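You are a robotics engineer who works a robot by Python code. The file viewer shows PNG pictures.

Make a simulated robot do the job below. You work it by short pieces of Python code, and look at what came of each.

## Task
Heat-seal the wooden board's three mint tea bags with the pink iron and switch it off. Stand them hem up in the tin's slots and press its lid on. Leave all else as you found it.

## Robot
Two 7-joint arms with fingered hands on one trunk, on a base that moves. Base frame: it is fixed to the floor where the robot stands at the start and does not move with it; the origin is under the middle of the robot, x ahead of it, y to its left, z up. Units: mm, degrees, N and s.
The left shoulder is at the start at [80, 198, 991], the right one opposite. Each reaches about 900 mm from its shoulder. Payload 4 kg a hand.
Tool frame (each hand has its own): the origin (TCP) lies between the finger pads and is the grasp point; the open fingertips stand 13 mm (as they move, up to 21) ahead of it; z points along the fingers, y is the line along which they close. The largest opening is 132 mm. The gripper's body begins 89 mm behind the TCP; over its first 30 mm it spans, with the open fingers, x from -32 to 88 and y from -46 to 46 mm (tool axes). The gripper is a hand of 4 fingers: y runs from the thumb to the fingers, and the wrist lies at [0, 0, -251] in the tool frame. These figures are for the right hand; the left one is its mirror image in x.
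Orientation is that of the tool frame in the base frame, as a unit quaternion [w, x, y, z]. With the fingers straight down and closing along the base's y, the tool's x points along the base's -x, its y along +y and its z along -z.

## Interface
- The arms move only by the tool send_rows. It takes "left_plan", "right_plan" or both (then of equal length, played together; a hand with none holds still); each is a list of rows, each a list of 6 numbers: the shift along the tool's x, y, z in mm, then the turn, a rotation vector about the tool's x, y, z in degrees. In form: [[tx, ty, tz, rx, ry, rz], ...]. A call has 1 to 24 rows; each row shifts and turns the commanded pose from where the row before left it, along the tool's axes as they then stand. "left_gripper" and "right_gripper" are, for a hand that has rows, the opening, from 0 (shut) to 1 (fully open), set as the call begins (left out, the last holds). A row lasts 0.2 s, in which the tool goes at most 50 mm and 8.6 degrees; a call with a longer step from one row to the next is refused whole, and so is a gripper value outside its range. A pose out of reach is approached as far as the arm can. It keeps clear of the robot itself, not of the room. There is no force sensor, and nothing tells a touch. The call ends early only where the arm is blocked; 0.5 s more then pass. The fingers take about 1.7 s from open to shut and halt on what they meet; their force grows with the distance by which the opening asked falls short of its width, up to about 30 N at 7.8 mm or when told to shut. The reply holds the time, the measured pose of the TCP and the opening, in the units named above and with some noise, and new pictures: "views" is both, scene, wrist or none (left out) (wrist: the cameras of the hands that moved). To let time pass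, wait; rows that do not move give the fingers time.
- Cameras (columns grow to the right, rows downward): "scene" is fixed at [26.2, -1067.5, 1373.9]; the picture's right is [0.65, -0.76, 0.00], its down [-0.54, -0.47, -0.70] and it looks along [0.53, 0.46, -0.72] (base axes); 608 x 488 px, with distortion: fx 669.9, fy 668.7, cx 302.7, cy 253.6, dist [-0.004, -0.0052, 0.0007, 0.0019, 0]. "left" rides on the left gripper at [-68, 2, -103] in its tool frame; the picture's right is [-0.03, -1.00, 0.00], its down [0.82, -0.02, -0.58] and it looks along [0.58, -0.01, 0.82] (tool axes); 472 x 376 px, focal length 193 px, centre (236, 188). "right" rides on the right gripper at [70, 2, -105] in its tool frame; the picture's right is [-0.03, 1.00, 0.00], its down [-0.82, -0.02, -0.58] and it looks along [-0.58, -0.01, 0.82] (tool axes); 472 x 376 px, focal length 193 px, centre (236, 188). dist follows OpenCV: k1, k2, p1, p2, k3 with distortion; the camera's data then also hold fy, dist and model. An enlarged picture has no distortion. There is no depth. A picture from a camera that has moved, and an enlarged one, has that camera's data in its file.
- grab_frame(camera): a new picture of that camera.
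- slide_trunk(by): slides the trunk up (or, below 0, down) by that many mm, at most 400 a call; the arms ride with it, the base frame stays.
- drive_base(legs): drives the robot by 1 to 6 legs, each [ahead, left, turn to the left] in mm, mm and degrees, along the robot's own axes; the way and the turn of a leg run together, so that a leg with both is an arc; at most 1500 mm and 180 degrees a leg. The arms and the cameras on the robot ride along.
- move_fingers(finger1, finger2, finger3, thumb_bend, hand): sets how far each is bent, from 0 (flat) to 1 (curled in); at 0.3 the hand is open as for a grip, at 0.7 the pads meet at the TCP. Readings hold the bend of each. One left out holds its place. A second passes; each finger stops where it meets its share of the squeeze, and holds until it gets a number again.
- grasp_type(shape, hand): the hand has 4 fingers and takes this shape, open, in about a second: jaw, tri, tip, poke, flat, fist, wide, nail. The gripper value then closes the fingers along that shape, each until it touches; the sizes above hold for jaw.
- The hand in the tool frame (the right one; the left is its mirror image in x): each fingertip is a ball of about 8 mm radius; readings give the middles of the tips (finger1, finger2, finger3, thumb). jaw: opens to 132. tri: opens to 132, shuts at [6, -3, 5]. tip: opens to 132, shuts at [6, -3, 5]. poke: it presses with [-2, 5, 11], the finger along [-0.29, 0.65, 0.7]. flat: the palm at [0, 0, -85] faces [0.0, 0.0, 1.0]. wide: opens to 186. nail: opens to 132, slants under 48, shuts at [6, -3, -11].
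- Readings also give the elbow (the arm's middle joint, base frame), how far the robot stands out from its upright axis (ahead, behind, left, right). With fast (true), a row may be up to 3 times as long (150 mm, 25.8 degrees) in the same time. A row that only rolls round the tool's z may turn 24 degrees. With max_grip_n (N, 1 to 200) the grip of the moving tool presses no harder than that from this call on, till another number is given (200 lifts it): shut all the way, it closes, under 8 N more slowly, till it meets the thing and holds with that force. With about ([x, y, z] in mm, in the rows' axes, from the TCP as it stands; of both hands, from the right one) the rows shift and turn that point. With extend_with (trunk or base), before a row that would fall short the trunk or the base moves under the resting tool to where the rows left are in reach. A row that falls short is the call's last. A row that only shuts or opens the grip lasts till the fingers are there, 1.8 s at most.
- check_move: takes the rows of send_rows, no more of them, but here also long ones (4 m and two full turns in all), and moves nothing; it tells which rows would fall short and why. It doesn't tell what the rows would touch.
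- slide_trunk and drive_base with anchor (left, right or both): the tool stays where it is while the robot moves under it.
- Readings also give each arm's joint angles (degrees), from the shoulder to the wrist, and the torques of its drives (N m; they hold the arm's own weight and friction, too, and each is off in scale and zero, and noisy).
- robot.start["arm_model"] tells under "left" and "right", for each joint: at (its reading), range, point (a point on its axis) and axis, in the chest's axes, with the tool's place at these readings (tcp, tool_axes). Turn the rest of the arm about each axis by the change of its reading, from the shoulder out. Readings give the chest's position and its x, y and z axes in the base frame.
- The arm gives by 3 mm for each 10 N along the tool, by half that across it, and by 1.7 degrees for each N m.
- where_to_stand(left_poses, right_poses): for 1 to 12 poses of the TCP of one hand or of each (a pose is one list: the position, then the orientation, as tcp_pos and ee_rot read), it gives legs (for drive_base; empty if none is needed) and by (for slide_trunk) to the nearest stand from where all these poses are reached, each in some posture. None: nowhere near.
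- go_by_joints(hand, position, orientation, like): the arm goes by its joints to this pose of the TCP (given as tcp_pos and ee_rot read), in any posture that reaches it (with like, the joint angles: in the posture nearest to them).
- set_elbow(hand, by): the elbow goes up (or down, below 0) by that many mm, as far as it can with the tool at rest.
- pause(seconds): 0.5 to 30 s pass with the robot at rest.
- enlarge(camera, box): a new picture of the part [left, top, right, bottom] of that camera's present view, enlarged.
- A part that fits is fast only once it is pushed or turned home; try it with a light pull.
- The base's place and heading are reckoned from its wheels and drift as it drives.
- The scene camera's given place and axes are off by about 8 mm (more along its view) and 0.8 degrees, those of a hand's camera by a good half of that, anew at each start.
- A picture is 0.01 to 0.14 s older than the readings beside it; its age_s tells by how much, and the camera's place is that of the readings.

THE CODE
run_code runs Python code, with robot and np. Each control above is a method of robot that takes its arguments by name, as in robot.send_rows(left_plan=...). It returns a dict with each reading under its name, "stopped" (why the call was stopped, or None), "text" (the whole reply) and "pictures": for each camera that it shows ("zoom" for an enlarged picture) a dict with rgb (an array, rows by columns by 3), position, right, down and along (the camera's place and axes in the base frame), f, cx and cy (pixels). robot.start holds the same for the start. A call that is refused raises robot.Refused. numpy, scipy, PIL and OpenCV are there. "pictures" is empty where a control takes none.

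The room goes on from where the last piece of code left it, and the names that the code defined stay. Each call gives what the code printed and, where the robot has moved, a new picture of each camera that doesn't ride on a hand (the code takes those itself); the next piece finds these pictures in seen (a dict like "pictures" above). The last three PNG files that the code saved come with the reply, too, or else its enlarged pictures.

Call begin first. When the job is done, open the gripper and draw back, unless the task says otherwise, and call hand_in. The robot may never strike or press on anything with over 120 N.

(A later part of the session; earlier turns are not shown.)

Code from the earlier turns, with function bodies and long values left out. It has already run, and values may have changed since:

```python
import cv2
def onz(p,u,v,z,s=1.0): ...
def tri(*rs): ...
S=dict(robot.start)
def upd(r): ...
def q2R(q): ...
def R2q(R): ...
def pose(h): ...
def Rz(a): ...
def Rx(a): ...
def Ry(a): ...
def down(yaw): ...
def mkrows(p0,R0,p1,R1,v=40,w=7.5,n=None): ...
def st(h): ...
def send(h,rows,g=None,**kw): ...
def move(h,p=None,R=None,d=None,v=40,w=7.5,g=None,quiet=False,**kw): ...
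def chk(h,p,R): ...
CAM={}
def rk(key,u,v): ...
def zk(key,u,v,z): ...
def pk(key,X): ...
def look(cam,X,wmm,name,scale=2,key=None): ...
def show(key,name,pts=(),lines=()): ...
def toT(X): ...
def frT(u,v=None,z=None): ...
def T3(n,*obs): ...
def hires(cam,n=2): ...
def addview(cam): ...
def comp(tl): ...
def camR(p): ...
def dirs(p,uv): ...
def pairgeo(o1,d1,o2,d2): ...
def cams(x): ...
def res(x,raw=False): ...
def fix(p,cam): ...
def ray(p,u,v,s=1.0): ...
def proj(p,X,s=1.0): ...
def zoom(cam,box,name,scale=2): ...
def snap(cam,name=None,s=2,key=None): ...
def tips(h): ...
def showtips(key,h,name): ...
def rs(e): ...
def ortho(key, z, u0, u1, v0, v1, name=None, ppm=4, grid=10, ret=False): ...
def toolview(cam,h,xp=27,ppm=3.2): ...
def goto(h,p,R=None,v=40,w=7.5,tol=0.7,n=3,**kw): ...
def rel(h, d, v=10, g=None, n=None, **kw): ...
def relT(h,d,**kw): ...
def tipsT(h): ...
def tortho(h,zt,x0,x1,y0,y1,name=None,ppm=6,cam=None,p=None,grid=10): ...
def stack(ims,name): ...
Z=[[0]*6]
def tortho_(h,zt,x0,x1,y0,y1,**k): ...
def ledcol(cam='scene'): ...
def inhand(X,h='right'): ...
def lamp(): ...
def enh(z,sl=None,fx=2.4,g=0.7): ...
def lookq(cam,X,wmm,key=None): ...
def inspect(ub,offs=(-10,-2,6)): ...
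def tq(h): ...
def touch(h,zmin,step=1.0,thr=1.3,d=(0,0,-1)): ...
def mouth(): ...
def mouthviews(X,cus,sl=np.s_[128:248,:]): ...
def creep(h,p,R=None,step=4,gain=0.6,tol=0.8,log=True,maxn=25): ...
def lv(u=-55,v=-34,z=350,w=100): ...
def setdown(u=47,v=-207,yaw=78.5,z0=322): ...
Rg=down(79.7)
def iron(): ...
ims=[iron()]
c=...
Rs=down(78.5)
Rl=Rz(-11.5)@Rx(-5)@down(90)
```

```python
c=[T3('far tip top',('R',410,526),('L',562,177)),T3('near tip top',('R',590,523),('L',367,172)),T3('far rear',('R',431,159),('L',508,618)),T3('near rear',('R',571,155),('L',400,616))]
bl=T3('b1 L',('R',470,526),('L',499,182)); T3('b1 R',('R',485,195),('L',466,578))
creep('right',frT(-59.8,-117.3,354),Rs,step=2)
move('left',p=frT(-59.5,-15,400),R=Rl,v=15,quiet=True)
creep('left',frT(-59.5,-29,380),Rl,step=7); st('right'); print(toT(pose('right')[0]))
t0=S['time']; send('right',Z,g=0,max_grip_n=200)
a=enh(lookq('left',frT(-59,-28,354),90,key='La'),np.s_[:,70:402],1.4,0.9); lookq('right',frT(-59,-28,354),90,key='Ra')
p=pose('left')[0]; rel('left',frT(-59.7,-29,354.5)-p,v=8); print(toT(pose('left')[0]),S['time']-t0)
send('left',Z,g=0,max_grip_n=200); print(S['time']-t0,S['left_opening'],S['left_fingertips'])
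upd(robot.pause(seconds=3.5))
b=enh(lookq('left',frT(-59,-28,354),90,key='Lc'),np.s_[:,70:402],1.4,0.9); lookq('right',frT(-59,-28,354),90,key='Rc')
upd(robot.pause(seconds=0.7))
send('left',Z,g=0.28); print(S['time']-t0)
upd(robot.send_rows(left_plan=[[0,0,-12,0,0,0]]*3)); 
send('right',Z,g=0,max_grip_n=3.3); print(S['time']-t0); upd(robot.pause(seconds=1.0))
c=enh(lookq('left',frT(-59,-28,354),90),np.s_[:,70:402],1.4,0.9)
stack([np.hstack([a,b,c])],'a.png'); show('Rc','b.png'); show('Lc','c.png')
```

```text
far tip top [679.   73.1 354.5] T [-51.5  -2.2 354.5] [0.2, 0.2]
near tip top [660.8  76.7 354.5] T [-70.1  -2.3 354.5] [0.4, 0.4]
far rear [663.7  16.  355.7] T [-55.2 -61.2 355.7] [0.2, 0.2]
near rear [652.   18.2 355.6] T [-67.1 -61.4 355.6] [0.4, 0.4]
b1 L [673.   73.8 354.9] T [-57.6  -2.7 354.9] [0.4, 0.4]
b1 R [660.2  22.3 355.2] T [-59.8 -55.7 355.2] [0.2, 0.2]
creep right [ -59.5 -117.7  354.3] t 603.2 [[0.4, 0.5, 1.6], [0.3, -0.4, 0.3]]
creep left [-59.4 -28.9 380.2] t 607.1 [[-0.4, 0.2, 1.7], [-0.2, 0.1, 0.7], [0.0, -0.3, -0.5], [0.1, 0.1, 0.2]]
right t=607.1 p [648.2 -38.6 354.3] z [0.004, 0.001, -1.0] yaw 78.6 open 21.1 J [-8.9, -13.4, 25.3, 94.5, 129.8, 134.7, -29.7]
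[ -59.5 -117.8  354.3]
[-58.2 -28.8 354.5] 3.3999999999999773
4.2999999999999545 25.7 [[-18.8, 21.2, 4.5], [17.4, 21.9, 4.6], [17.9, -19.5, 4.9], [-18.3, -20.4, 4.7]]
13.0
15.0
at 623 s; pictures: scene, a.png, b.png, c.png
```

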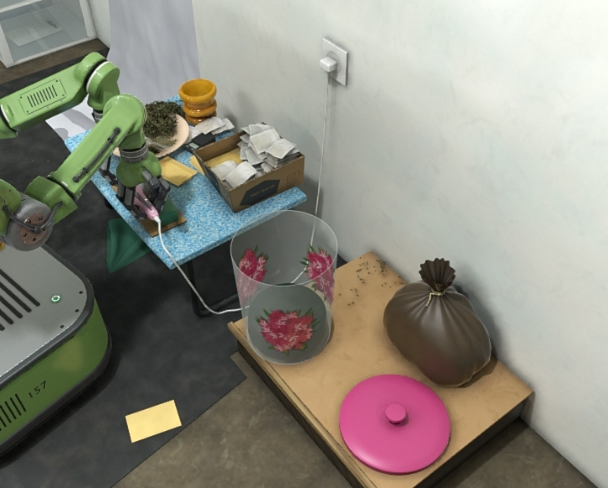

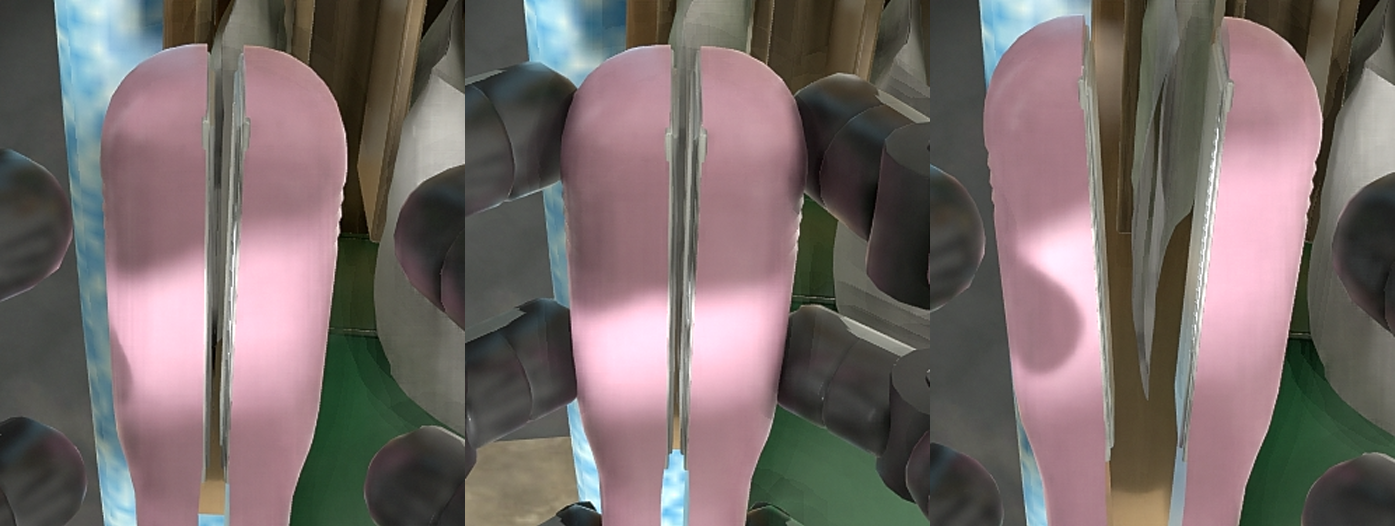

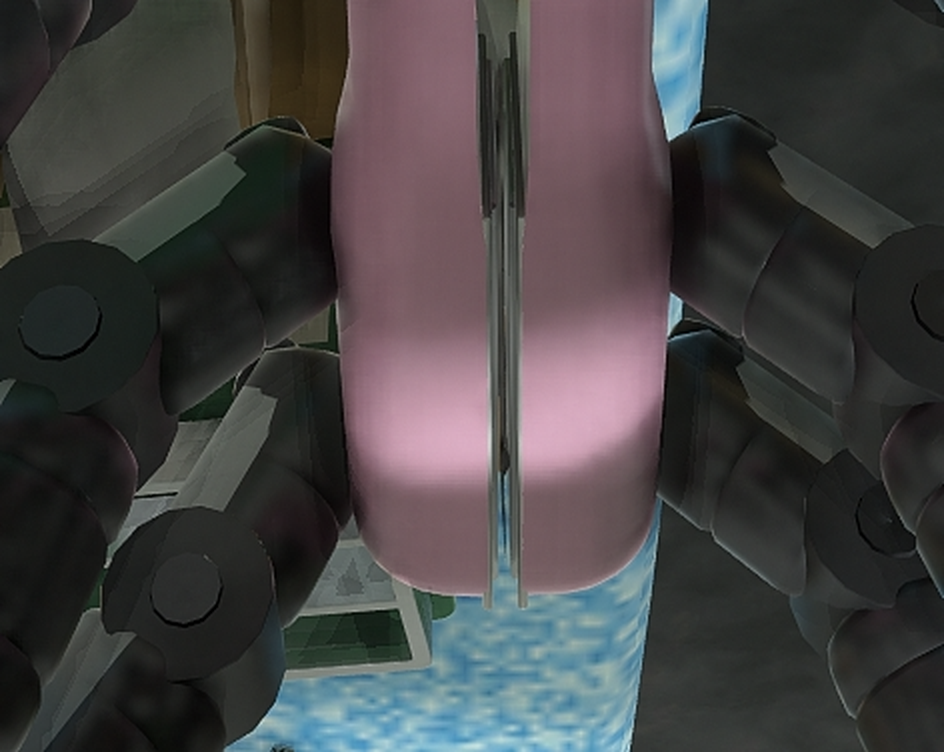

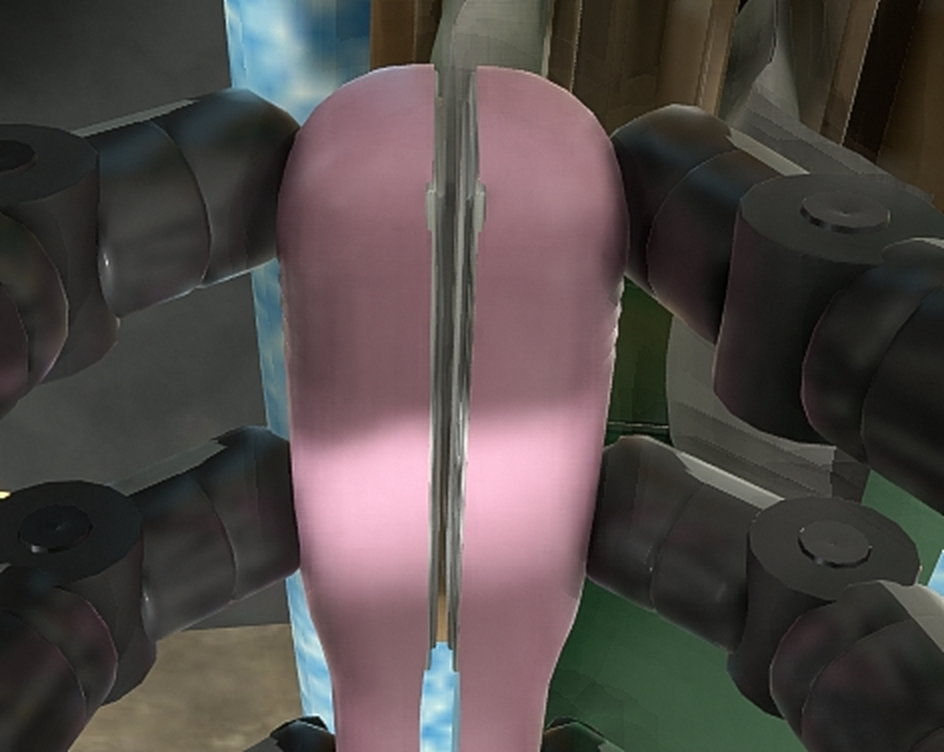

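```python
T3('tip far',('Rc',487,606),('Lc',481,187)); T3('tip near',('Rc',523,605),('Lc',431,186))
T3('rear far',('Rc',486,218),('Lc',456,671)); T3('rear near',('Rc',522,218),('Lc',427,671))
rel('left',[0,0,25],v=12); move('left',p=frT(-56,60,430),R=down(78.5),g=1,quiet=True)
creep('right',frT(-59.5,-118,388),Rs,step=9,log=False)
send('right',Z,g=0,max_grip_n=15)
move('right',p=frT(47,-200,388),v=14); move('right',p=frT(47,-200,325),v=14)
move('left',p=frT(-200,90,440),R=down(120),quiet=True)
z=lookq('scene',frT(-30,-30,335),100,key='S'); stack([enh(z,np.s_[110:380,140:470],fx=3.4,g=1)],'b.png')
move('left',p=frT(-110,-20,410),R=down(168.5),quiet=True)
move('left',p=frT(-100,-28,365),R=Rz(-11.5)@Ry(-30)@down(180))
z=lookq('left',frT(-58,-28,340),75,key='L3'); stack([enh(z,fx=2.2,g=1)],'c.png')
move('left',p=frT(-80,-28,400),R=down(168.5),quiet=True)
stack(mouthviews([-59,-28,352],(-100,-85,-75,-65)),'a.png')
```

```text
tip far [672.   74.2 362.4] T [-58.7  -2.5 362.4] [0.7, 0.7]
tip near [668.3  74.9 362.4] T [-62.4  -2.6 362.4] [0.5, 0.5]
rear far [660.   16.7 361.9] T [-58.9 -61.3 361.9] [0.6, 0.6]
rear near [657.1  17.3 362. ] T [-62.  -61.3 362. ] [0.6, 0.6]
right t=634.1 p [ 735.8 -141.5  386.2] z [-0.006, 0.001, -1.0] yaw 78.6 open 20.1 J [6.8, 1.8, 28.7, 77.4, 127.3, 138.3, -48.0]
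right t=635.9 p [ 736.4 -139.4  325.2] z [-0.003, 0.003, -1.0] yaw 78.6 open 20.1 J [6.8, 4.9, 18.9, 74.5, 138.2, 121.9, -37.1]
left t=641.0 p [624.7  57.8 363.4] z [0.487, -0.102, -0.867] yaw 168.4 open 131.4 J [-49.9, -16.7, 15.1, 104.4, 133.3, 94.5, 99.6]
  POS ERR [2.5 2.5 0.3]
at 645 s; pictures: scene, b.png, c.png, a.png
```

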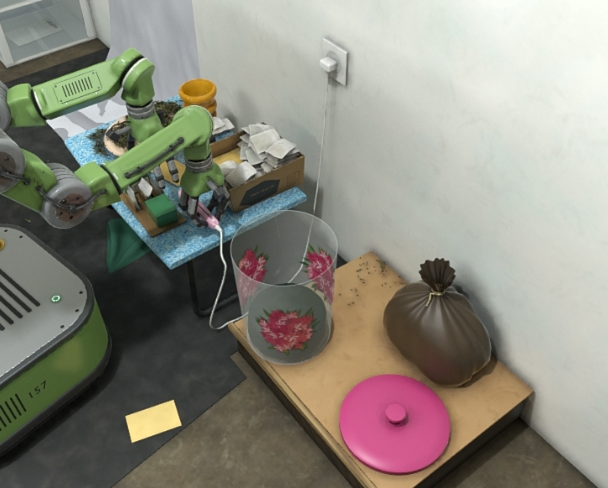

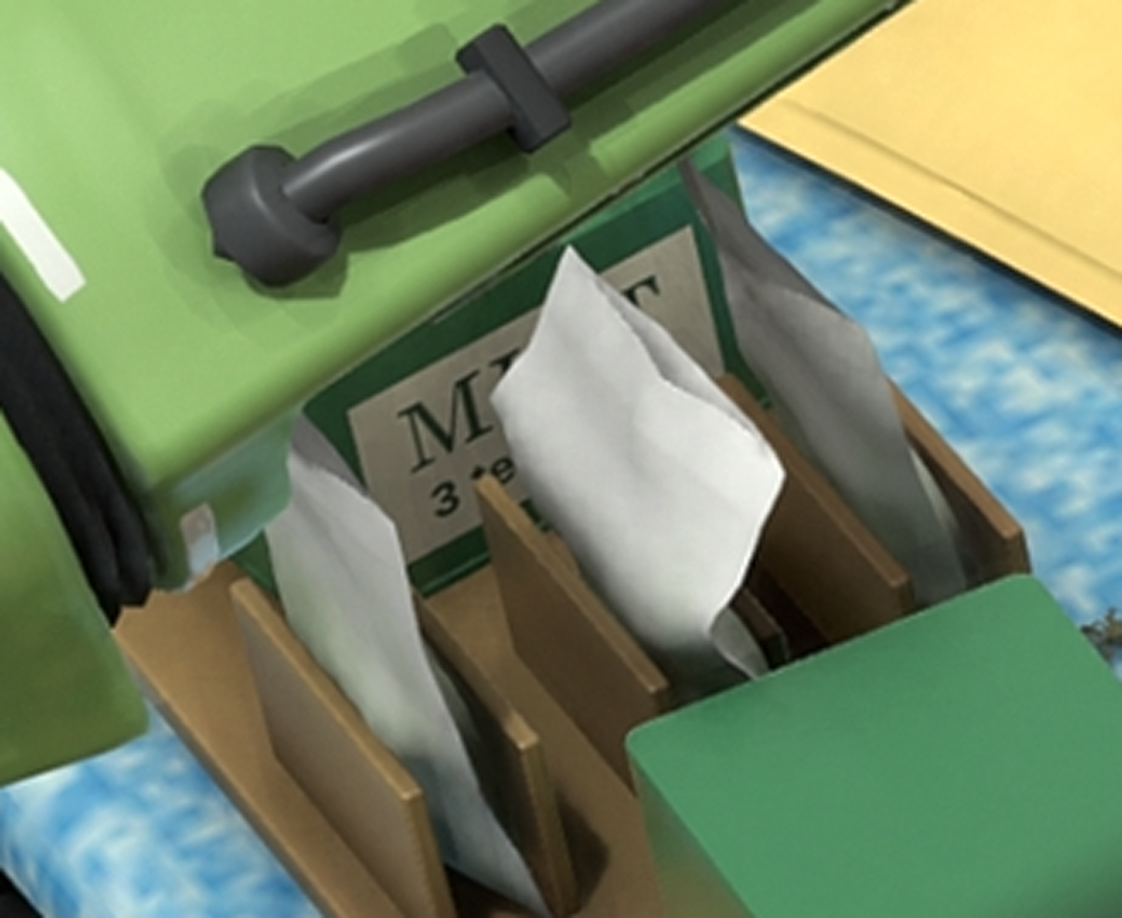

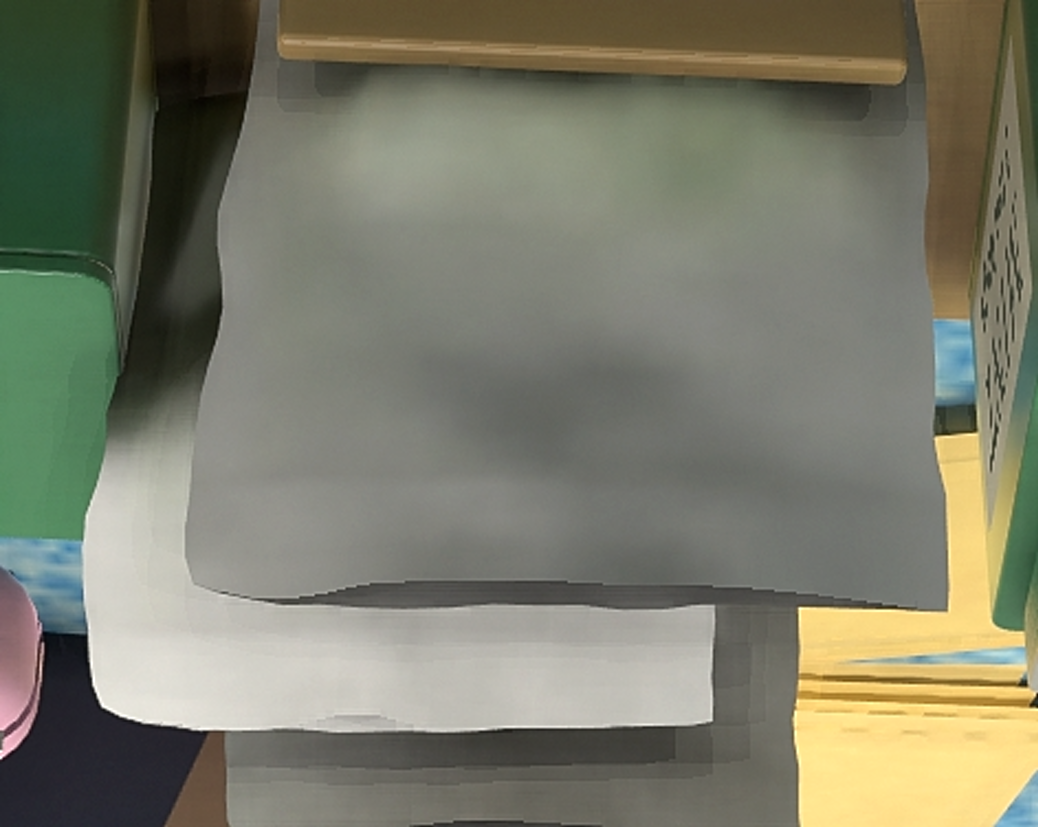

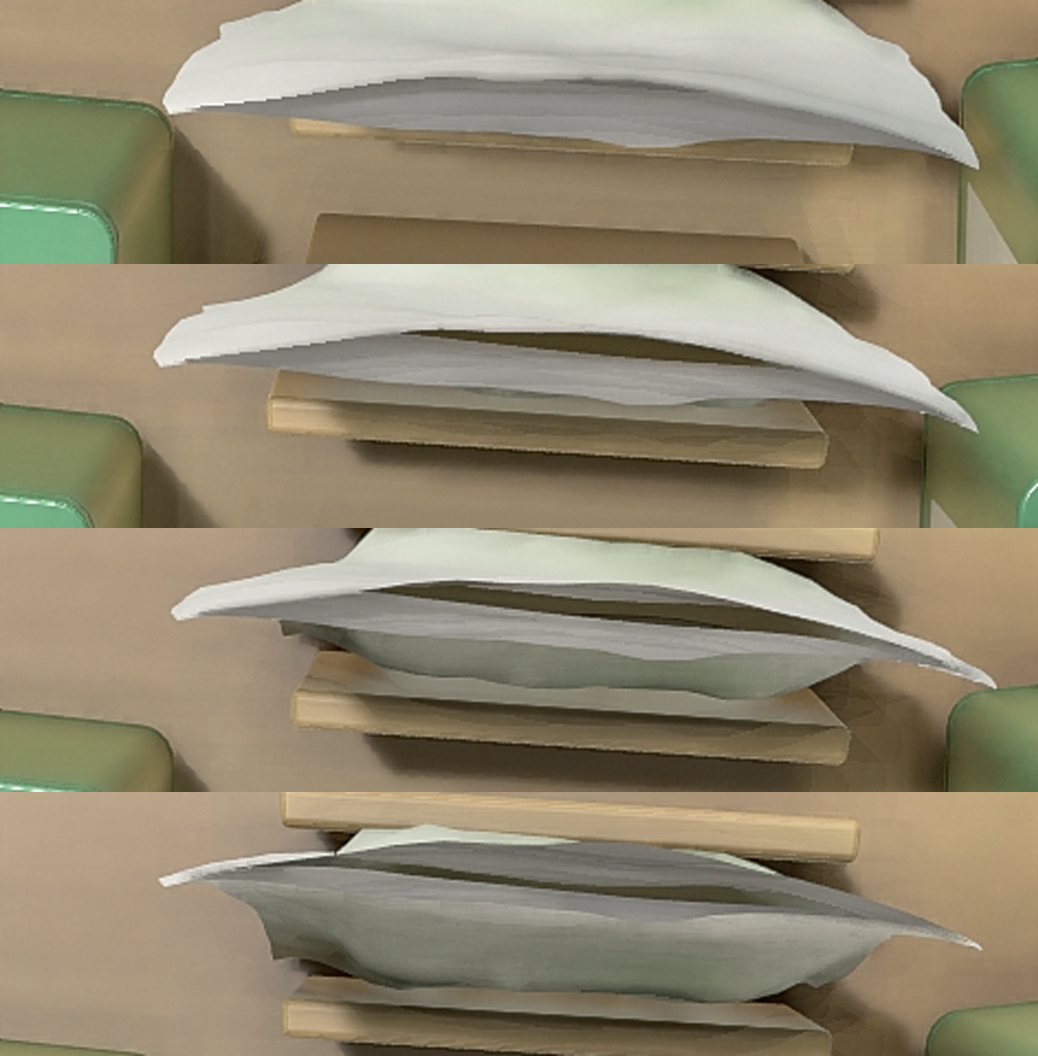

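```python
def avg(cam,X,w,n=8):
    p=snap(cam); u,v=proj(p,X); d=(np.array(X)-p['position'])@p['along']; H,W=p['rgb'].shape[:2]
    hw=max(W/12,w/2*p['f']/d); hh=hw*H/W; u=np.clip(u,hw,W-hw); v=np.clip(v,hh,H-hh)
    box=[int(round(b)) for b in (u-hw,v-hh,u+hw,v+hh)]
    return np.mean([robot.enlarge(camera=cam,box=box)['pictures']['zoom']['rgb'].astype(float) for i in range(n)],0)
def stretch(im,roi,fx=2.2):
    r=im[roi].reshape(-1,3); m=r.mean(0); s=r.std(0).mean()
    return cv2.resize(np.clip(128+(im-m)/s*42,0,255).astype(np.uint8),None,fx=fx,fy=fx,interpolation=cv2.INTER_CUBIC)
move('left',p=frT(-80,-28,400),R=down(168.5),quiet=True)
move('left',p=frT(-92,-28,352),R=Rz(-11.5)@Ry(-40)@down(180))
im=avg('left',frT(-58,-28,342),60)
stack([stretch(im,np.s_[110:260,130:350])],'a.png'); stack([cv2.resize(im.astype(np.uint8),None,fx=2.2,fy=2.2,interpolation=cv2.INTER_CUBIC)],'b.png')
```

```text
left t=647.5 p [634.2  55.5 350.6] z [0.628, -0.125, -0.768] yaw 168.9 open 131.4 J [-53.6, -17.3, 9.3, 104.2, 129.6, 79.2, 114.2]
at 648 s; pictures: scene, a.png, b.png
```

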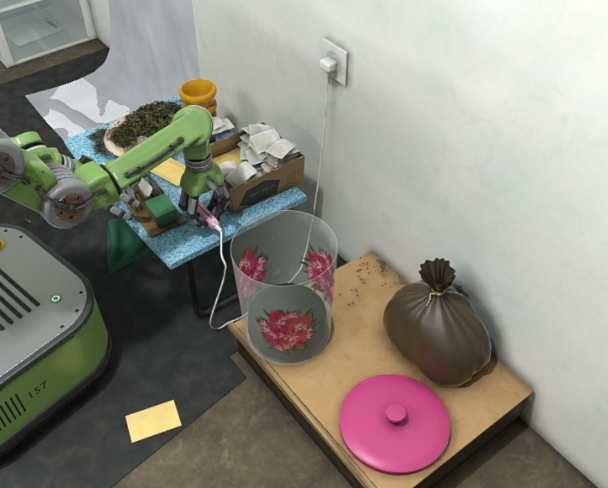

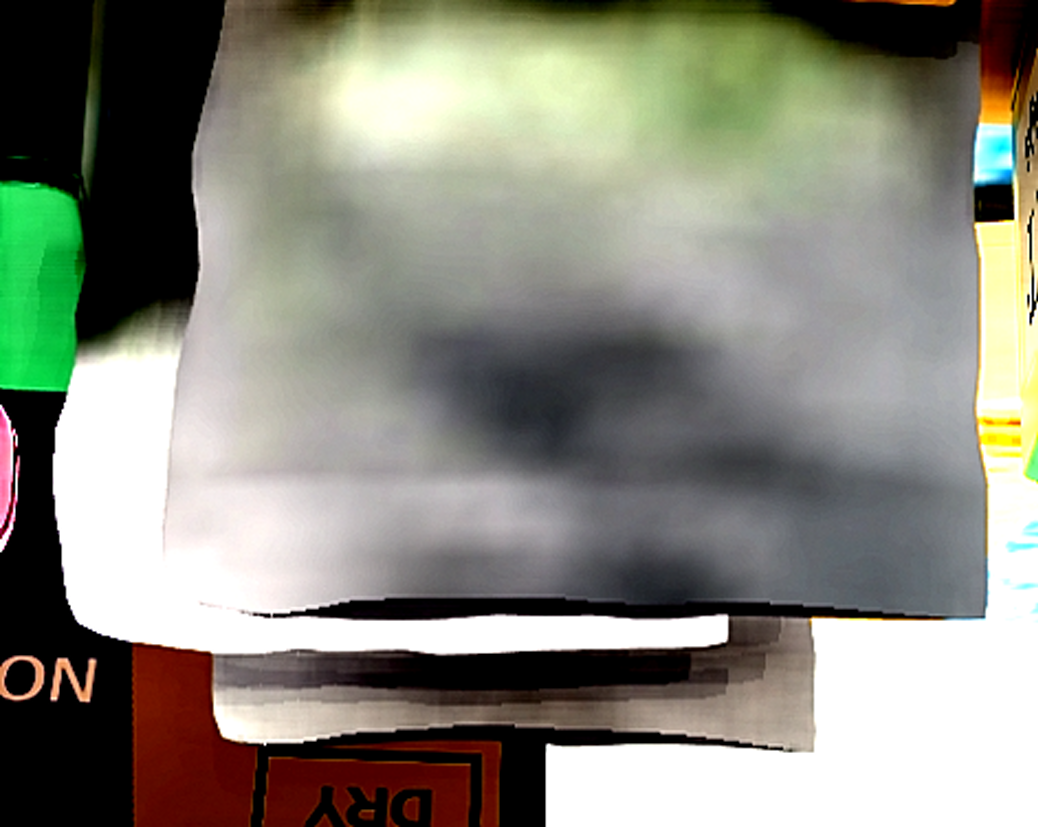

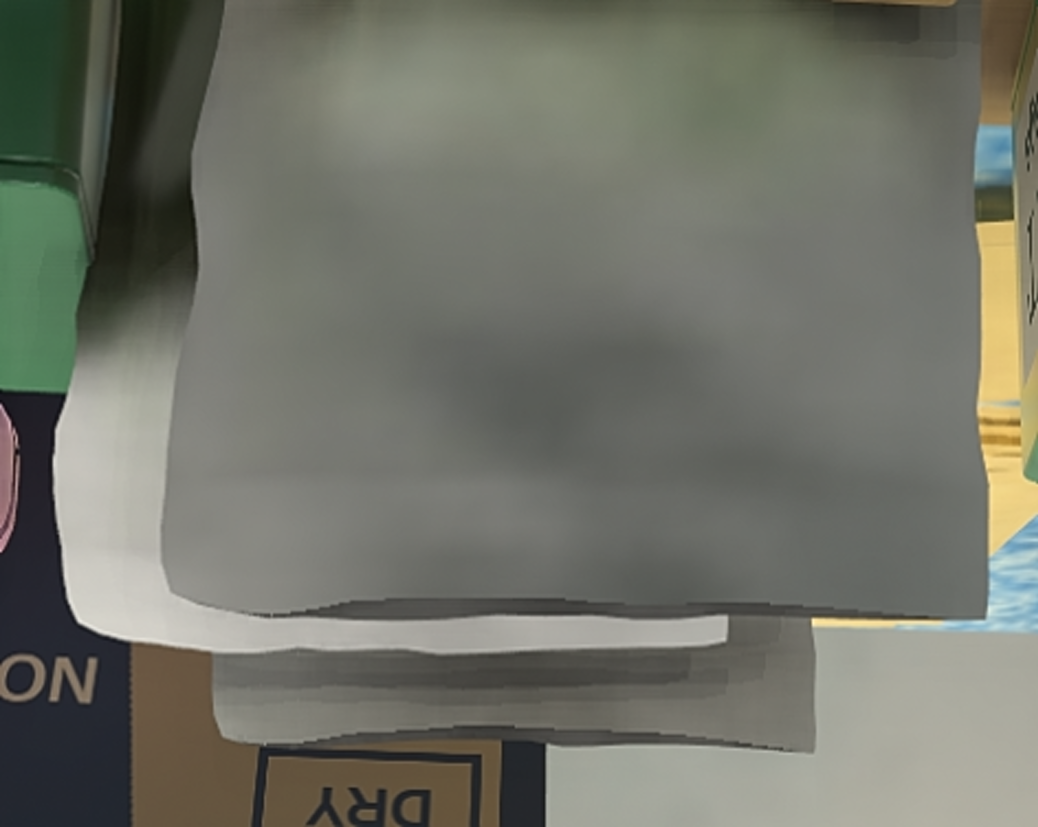

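```python
move('left',p=frT(-100,-28,400),R=down(168.5),quiet=True)
move('left',p=frT(-60,40,420),R=down(120),quiet=True)
move('left',p=frT(2,55,415),R=down(78.5),quiet=True)
move('right',p=frT(47,-200,390),v=14,quiet=True)
move('right',p=frT(1,-116,388),R=Rs,v=14)
send('right',Z,g=0,max_grip_n=3.3); upd(robot.pause(seconds=1.5))
creep('right',frT(0,-116,380),Rs,step=4)
stack([iron()],'a.png')
look('right',frT(0,-24,368),100,'b.png',key='R')
look('left',frT(0,-26,364),110,'c.png',key='L')
```

```text
right t=656.4 p [706.3 -49.8 388.6] z [-0.001, 0.002, -1.0] yaw 78.6 open 20.9 J [-5.9, -2.1, 24.8, 87.4, 124.5, 142.1, -38.0]
creep right [  -0.3 -117.1  380.1] t 662.3 [[-0.7, -0.0, 0.3], [0.3, 0.6, -1.1], [0.1, -0.2, -1.4], [-0.0, -0.7, -0.9], [-0.4, -0.0, 1.2], [-0.3, -1.1, 0.1]]
at 662 s; pictures: scene, a.png, b.png, c.png
```

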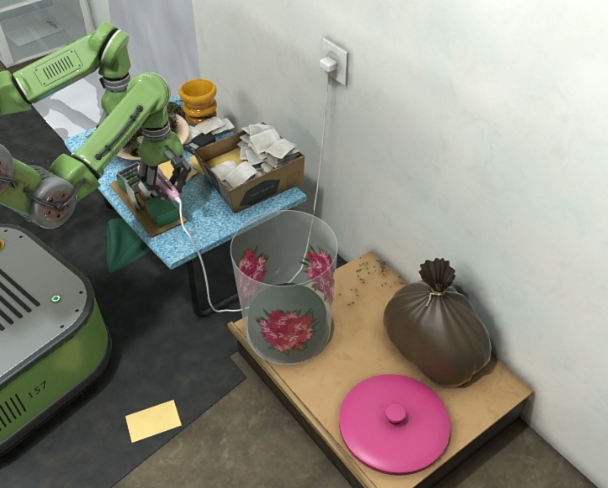

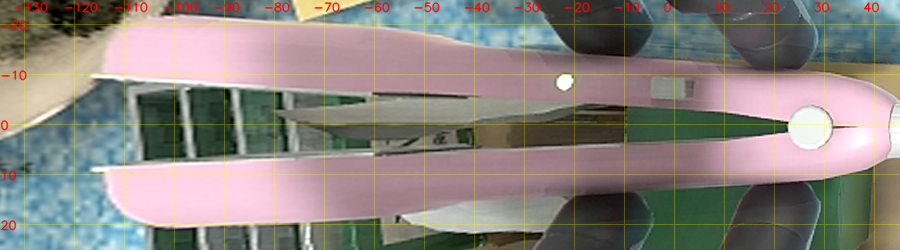

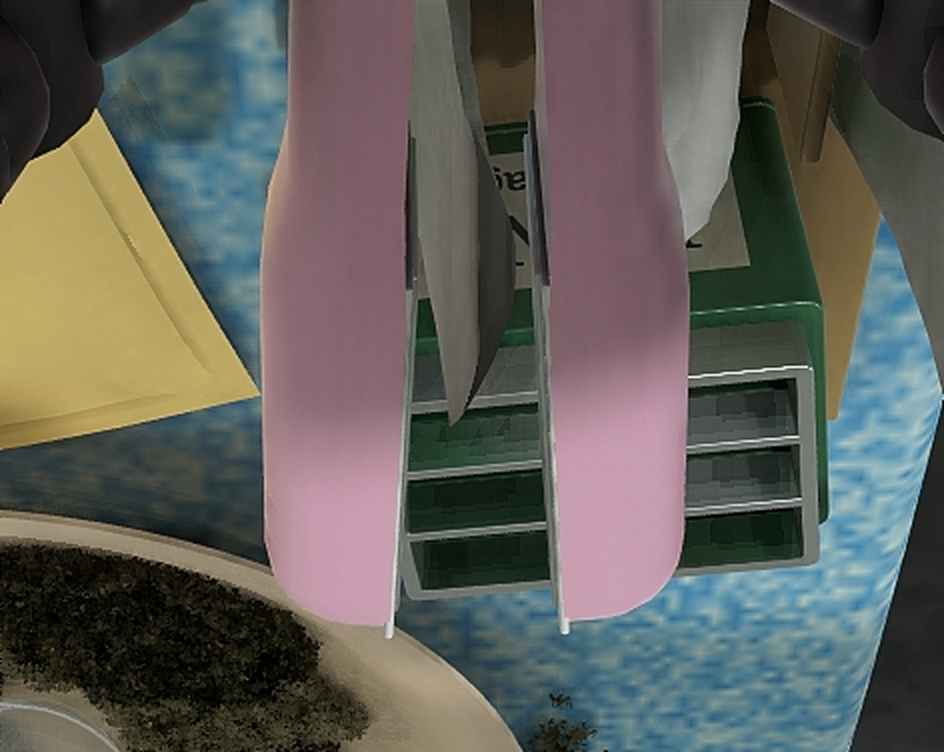

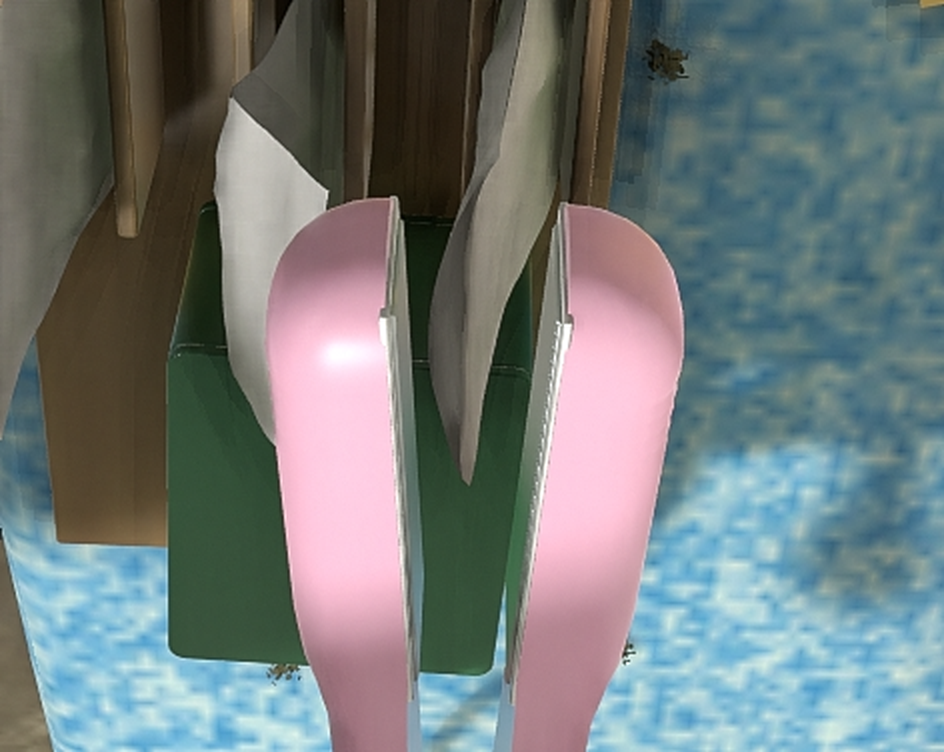

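```python
c=[T3('far tip top',('R',388,637),('L',568,316)),T3('near tip top',('R',565,633),('L',383,312)),T3('far rear',('R',409,290),('L',512,702)),T3('near rear',('R',545,286),('L',413,699))]
for X in c: print(inhand(X))
T3('b3 L',('R',451,426),('L',498,155)); print(toT(zk('L',469,485,355.5))); print('b2 L',toT(zk('L',328,191,349.4)))
creep('right',frT(-0.3,-115,364),Rs,step=3.5)
a=lv(2,-26,352)
creep('right',frT(9,-115,364),Rs,step=3)
b=lv(6,-26,352)
stack([np.hstack([a,b])],'a.png')
look('right',frT(8,-24,358),100,'b.png',key='R')
look('left',frT(8,-26,356),100,'c.png',key='L')
```

```text
far tip top [739.   63.  382.6] T [  9.2  -0.2 382.6] [0.4, 0.4]
near tip top [720.5  66.8 382.6] T [ -9.6  -0.1 382.6] [0.3, 0.3]
far rear [723.7   6.6 384.5] T [  5.5 -58.5 384.5] [0.4, 0.4]
near rear [712.2   9.  384.3] T [ -6.3 -58.4 384.3] [0.2, 0.2]
[-116.9   -9.6   -2.2]
[-117.     9.3   -2.2]
[-58.6  -5.8  -4.2]
[-58.7   6.   -4. ]
b3 L [732.   65.  356.2] T [  1.9   0.3 356.2] [0.3, 0.3]
[ -0.5 -52.7 355.5]
b2 L [-18.1 -10.5 349.4]
creep right [  -0.3 -115.5  364.3] t 666.4 [[0.5, 1.1, 0.6], [-0.1, 1.8, -0.9], [0.7, 0.6, 0.6], [-1.3, -0.7, -0.5], [-1.1, -0.1, -0.7], [-1.0, -0.1, -0.7], [0.0, -0.5, 0.3]]
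creep right [   8.4 -113.5  363.7] t 670.9 [[1.2, -0.5, -0.0], [2.0, 0.3, 0.2], [-0.2, 0.2, -1.4], [-0.7, -1.7, 0.3], [0.3, 0.5, 1.6], [1.7, 1.7, -0.6], [-0.6, 1.5, -0.3]]
at 671 s; pictures: scene, a.png, b.png, c.png
```

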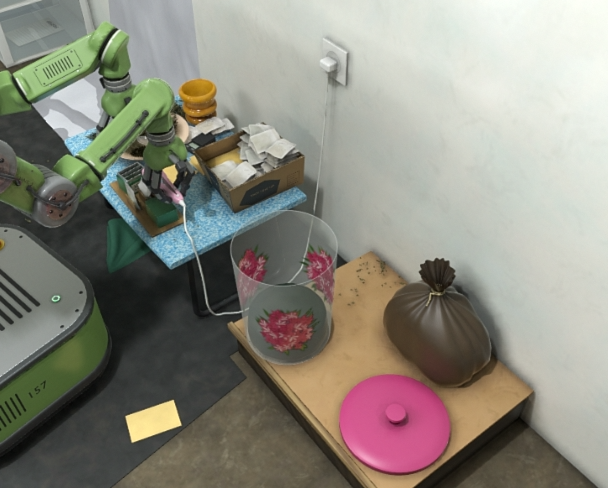

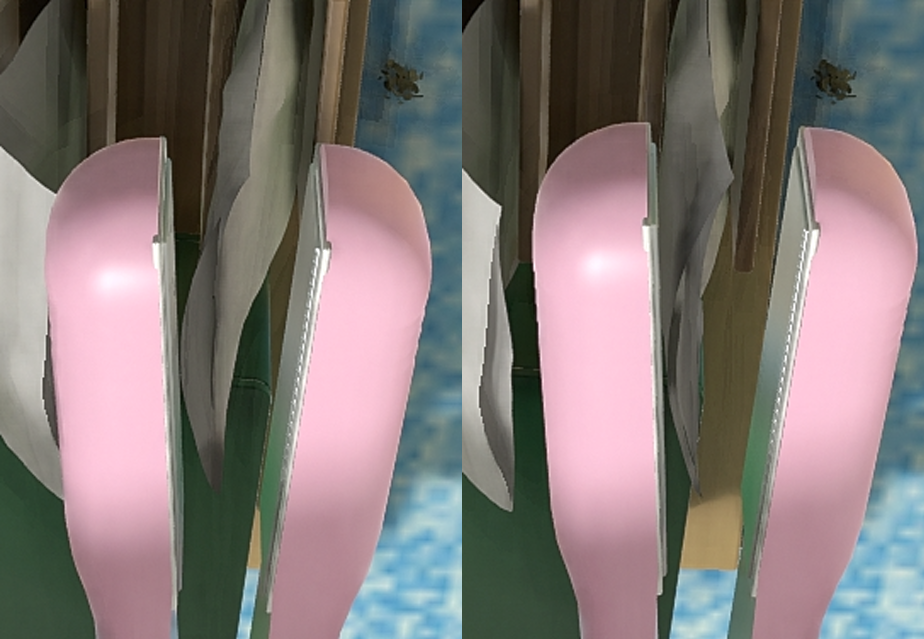

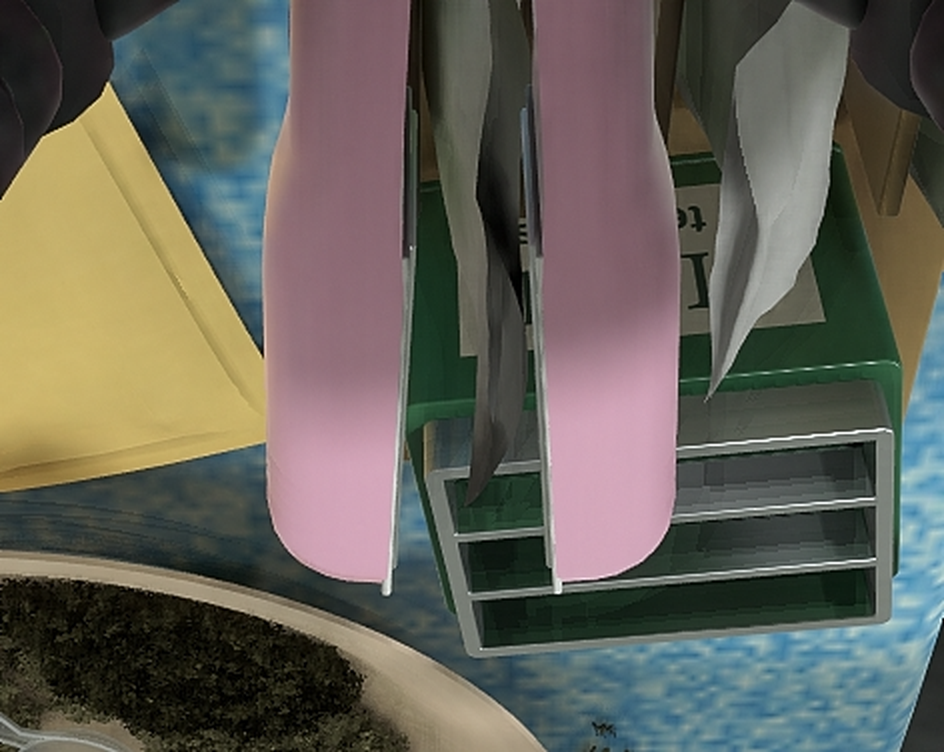

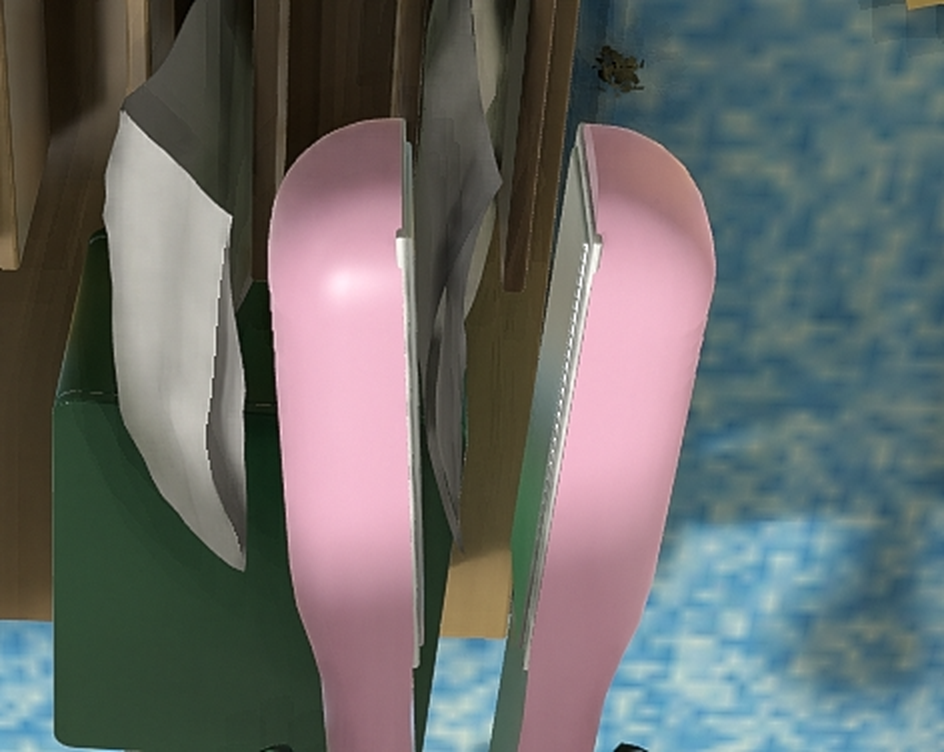

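```python
creep('right',frT(20,-114,363),Rs,step=3.5,log=False)
creep('right',frT(15,-114,362),Rs,step=3,log=False)
a=lv(14,-26,352)
creep('right',frT(15,-114,351.5),Rs,step=2.5)
b=lv(14,-26,352)
stack([np.hstack([a,b])],'a.png')
look('right',frT(14,-24,352),90,'b.png',key='R')
look('left',frT(14,-26,352),95,'c.png',key='L')
```

```text
creep right [  14.8 -113.5  350.1] t 681.7 [[-0.6, 0.1, -1.0], [0.0, 0.8, 0.4], [-1.1, 0.5, 0.2], [-0.9, 0.9, -0.3], [2.4, -1.0, -0.9], [-0.6, -0.1, 0.6], [-0.5, -0.1, 0.7], [-0.2, 0.5, -1.4]]
at 682 s; pictures: scene, a.png, b.png, c.png
```

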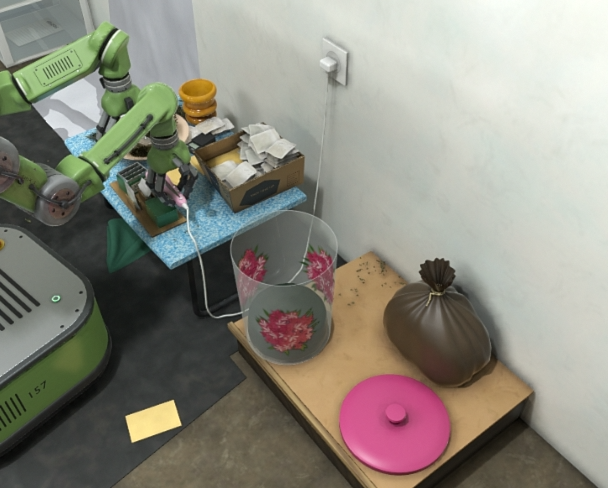

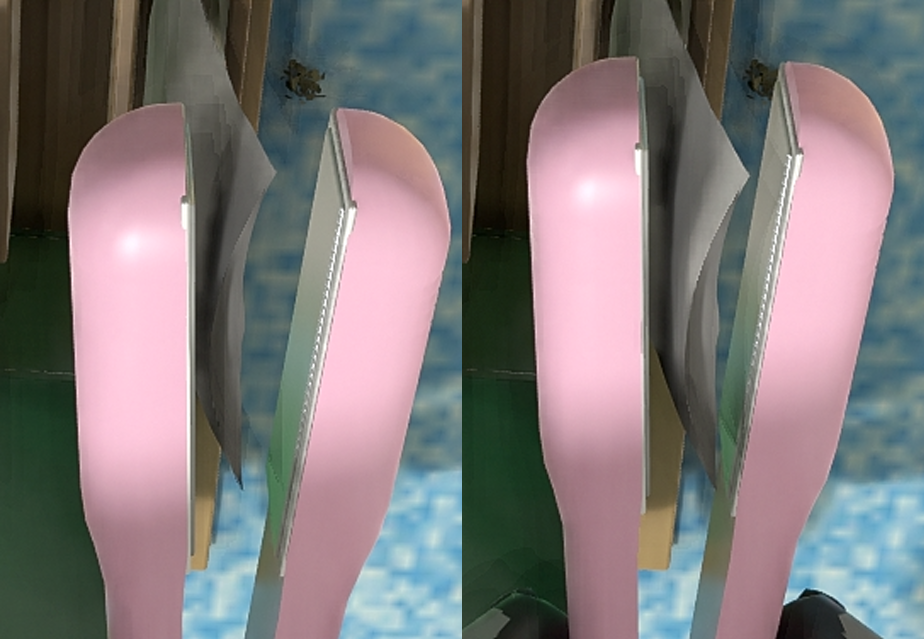

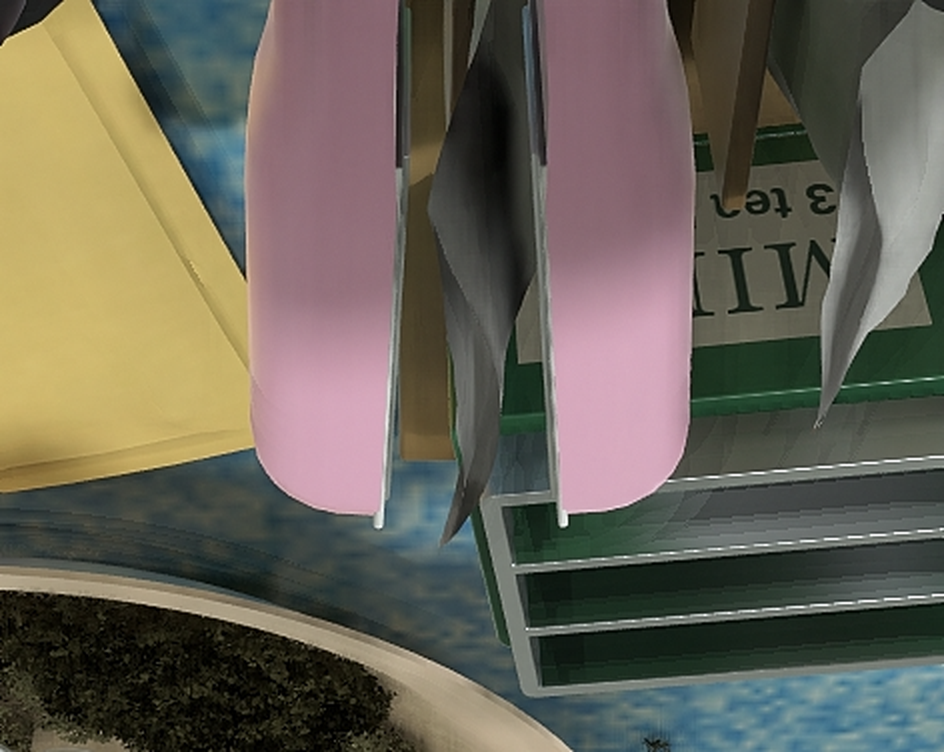

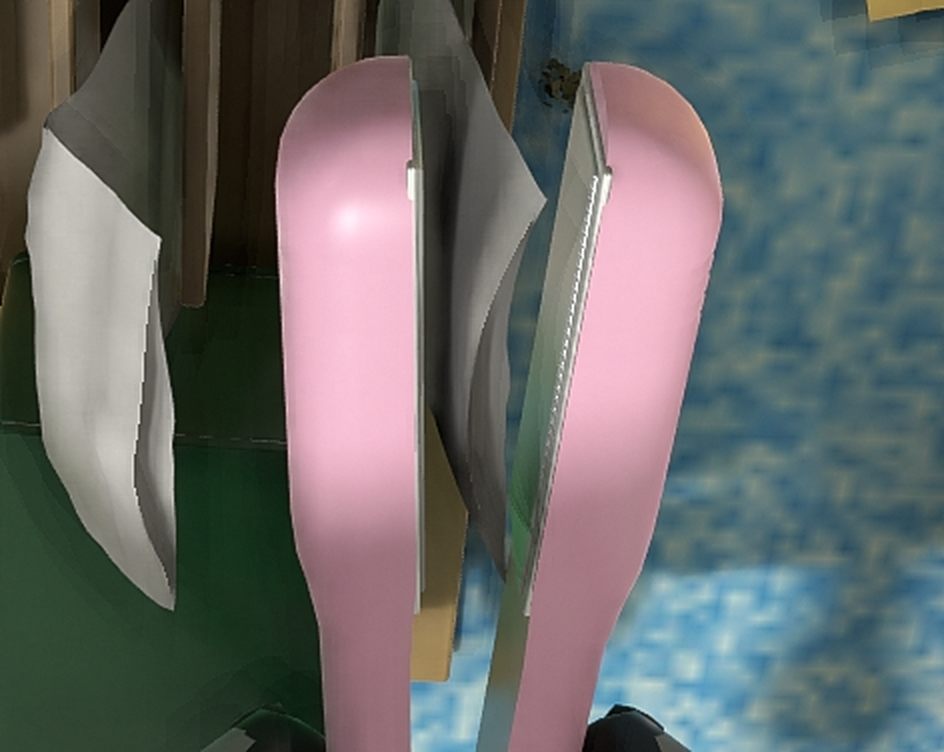

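```python
c=[T3('far tip top',('R',378,526),('L',607,168)),T3('near tip top',('R',563,525),('L',411,162)),T3('far rear',('R',399,170),('L',527,615)),T3('near rear',('R',542,167),('L',416,613))]
T3('b3 L',('R',441,547),('L',546,201)); T3('b3 R',('R',429,205),('L',507,580))
T3('b2 L',('R',817,428),('L',160,239)); T3('b2 R',('R',862,68),('L',174,610))
print(toT(pose('right')[0]))
```

```text
far tip top [754.2  61.2 351.6] T [ 24.5   1.1 351.6] [0.2, 0.2]
near tip top [735.8  65.2 351.8] T [  5.6   1.3 351.8] [0.3, 0.3]
far rear [738.9   4.8 354.3] T [ 20.7 -57.3 354.3] [0.3, 0.3]
near rear [727.    7.1 354.3] T [  8.6 -57.3 354.3] [0.2, 0.2]
b3 L [747.8  60.8 354.9] T [ 18.3  -0.5 354.9] [0.5, 0.5]
b3 R [737.4  10.1 354. ] T [ 18.2 -52.3 354. ] [0.2, 0.2]
b2 L [709.   58.2 349.1] T [-19.2 -10.8 349.1] [0.8, 0.8]
b2 R [699.5   7.  349.3] T [-18.3 -62.9 349.3] [0.4, 0.4]
[  14.8 -113.5  350.1]
at 682 s; pictures: none, as the robot has not moved
```

```python
creep('right',frT(18.5,-111.7,351.2),Rs,step=2.5)
send('left',Z,g=0.275)
move('left',p=frT(19,-12,400),R=Rl,v=15,quiet=True)
creep('left',frT(19,-26,378),Rl,step=7); print(toT(pose('right')[0]))
def zbox(cam,X,w):
    p=snap(cam); u,v=proj(p,X); d=(np.array(X)-p['position'])@p['along']
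    hw=max(40,w/2*p['f']/d); hh=hw*376/472; return [int(round(b)) for b in (u-hw,v-hh,u+hw,v+hh)]
def zq(cam,box,key):
    z=fix(robot.enlarge(camera=cam,box=box)['pictures']['zoom'],cam); z['s']=2; CAM[key]=z; return z
def twohand(ub,vb,zl,hold=2.0):
    X=frT(ub,vb,354); br=zbox('right',X,90); bl0=zbox('left',X,90)
    Pl,Rr=pose('left'); bl1=zbox('left',X+(Pl-frT(ub,vb,zl)),90)
    t0=S['time']; send('right',Z,g=0,max_grip_n=200)
    p=pose('left')[0]; rel('left',frT(ub,vb,zl)-p,v=8); print(toT(pose('left')[0]),S['time']-t0)
    send('left',Z,g=0,max_grip_n=200); print(S['time']-t0,S['left_opening'],S['left_fingertips'])
    upd(robot.pause(seconds=hold))
    zq('left',bl1,'Lc'); zq('right',br,'Rc')
    send('left',Z,g=0.28); print(S['time']-t0)
    upd(robot.send_rows(left_plan=[[0,0,-14,0,0,0]]*2))
    send('right',Z,g=0,max_grip_n=3.3); print(S['time']-t0); upd(robot.pause(seconds=1.0))
    show('Rc','b.png'); show('Lc','c.png')
twohand(19,-26,353.3,hold=3.0)
look('left',frT(18,-26,354),80,'a.png',key='L')
```

```text
creep right [  18.3 -112.   351.1] t 683.5 [[0.5, 0.3, -0.0], [-0.0, -0.7, -0.5], [-0.2, -0.3, -0.1]]
creep left [ 18.9 -26.1 378. ] t 690.1 [[0.2, -1.1, -0.2], [-1.6, -1.4, 1.2], [-0.4, 0.4, 0.5], [-0.1, -0.1, 0.0]]
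[  18.6 -112.3  352.9]
[ 19.7 -23.8 353.5] 2.199999999999932
3.8999999999999773 27.1 [[-17.7, 19.7, 3.6], [18.0, 20.6, 3.7], [17.6, -18.8, 3.6], [-17.8, -19.6, 4.2]]
9.899999999999977
11.600000000000023
at 703 s; pictures: scene, b.png, c.png, a.png
```

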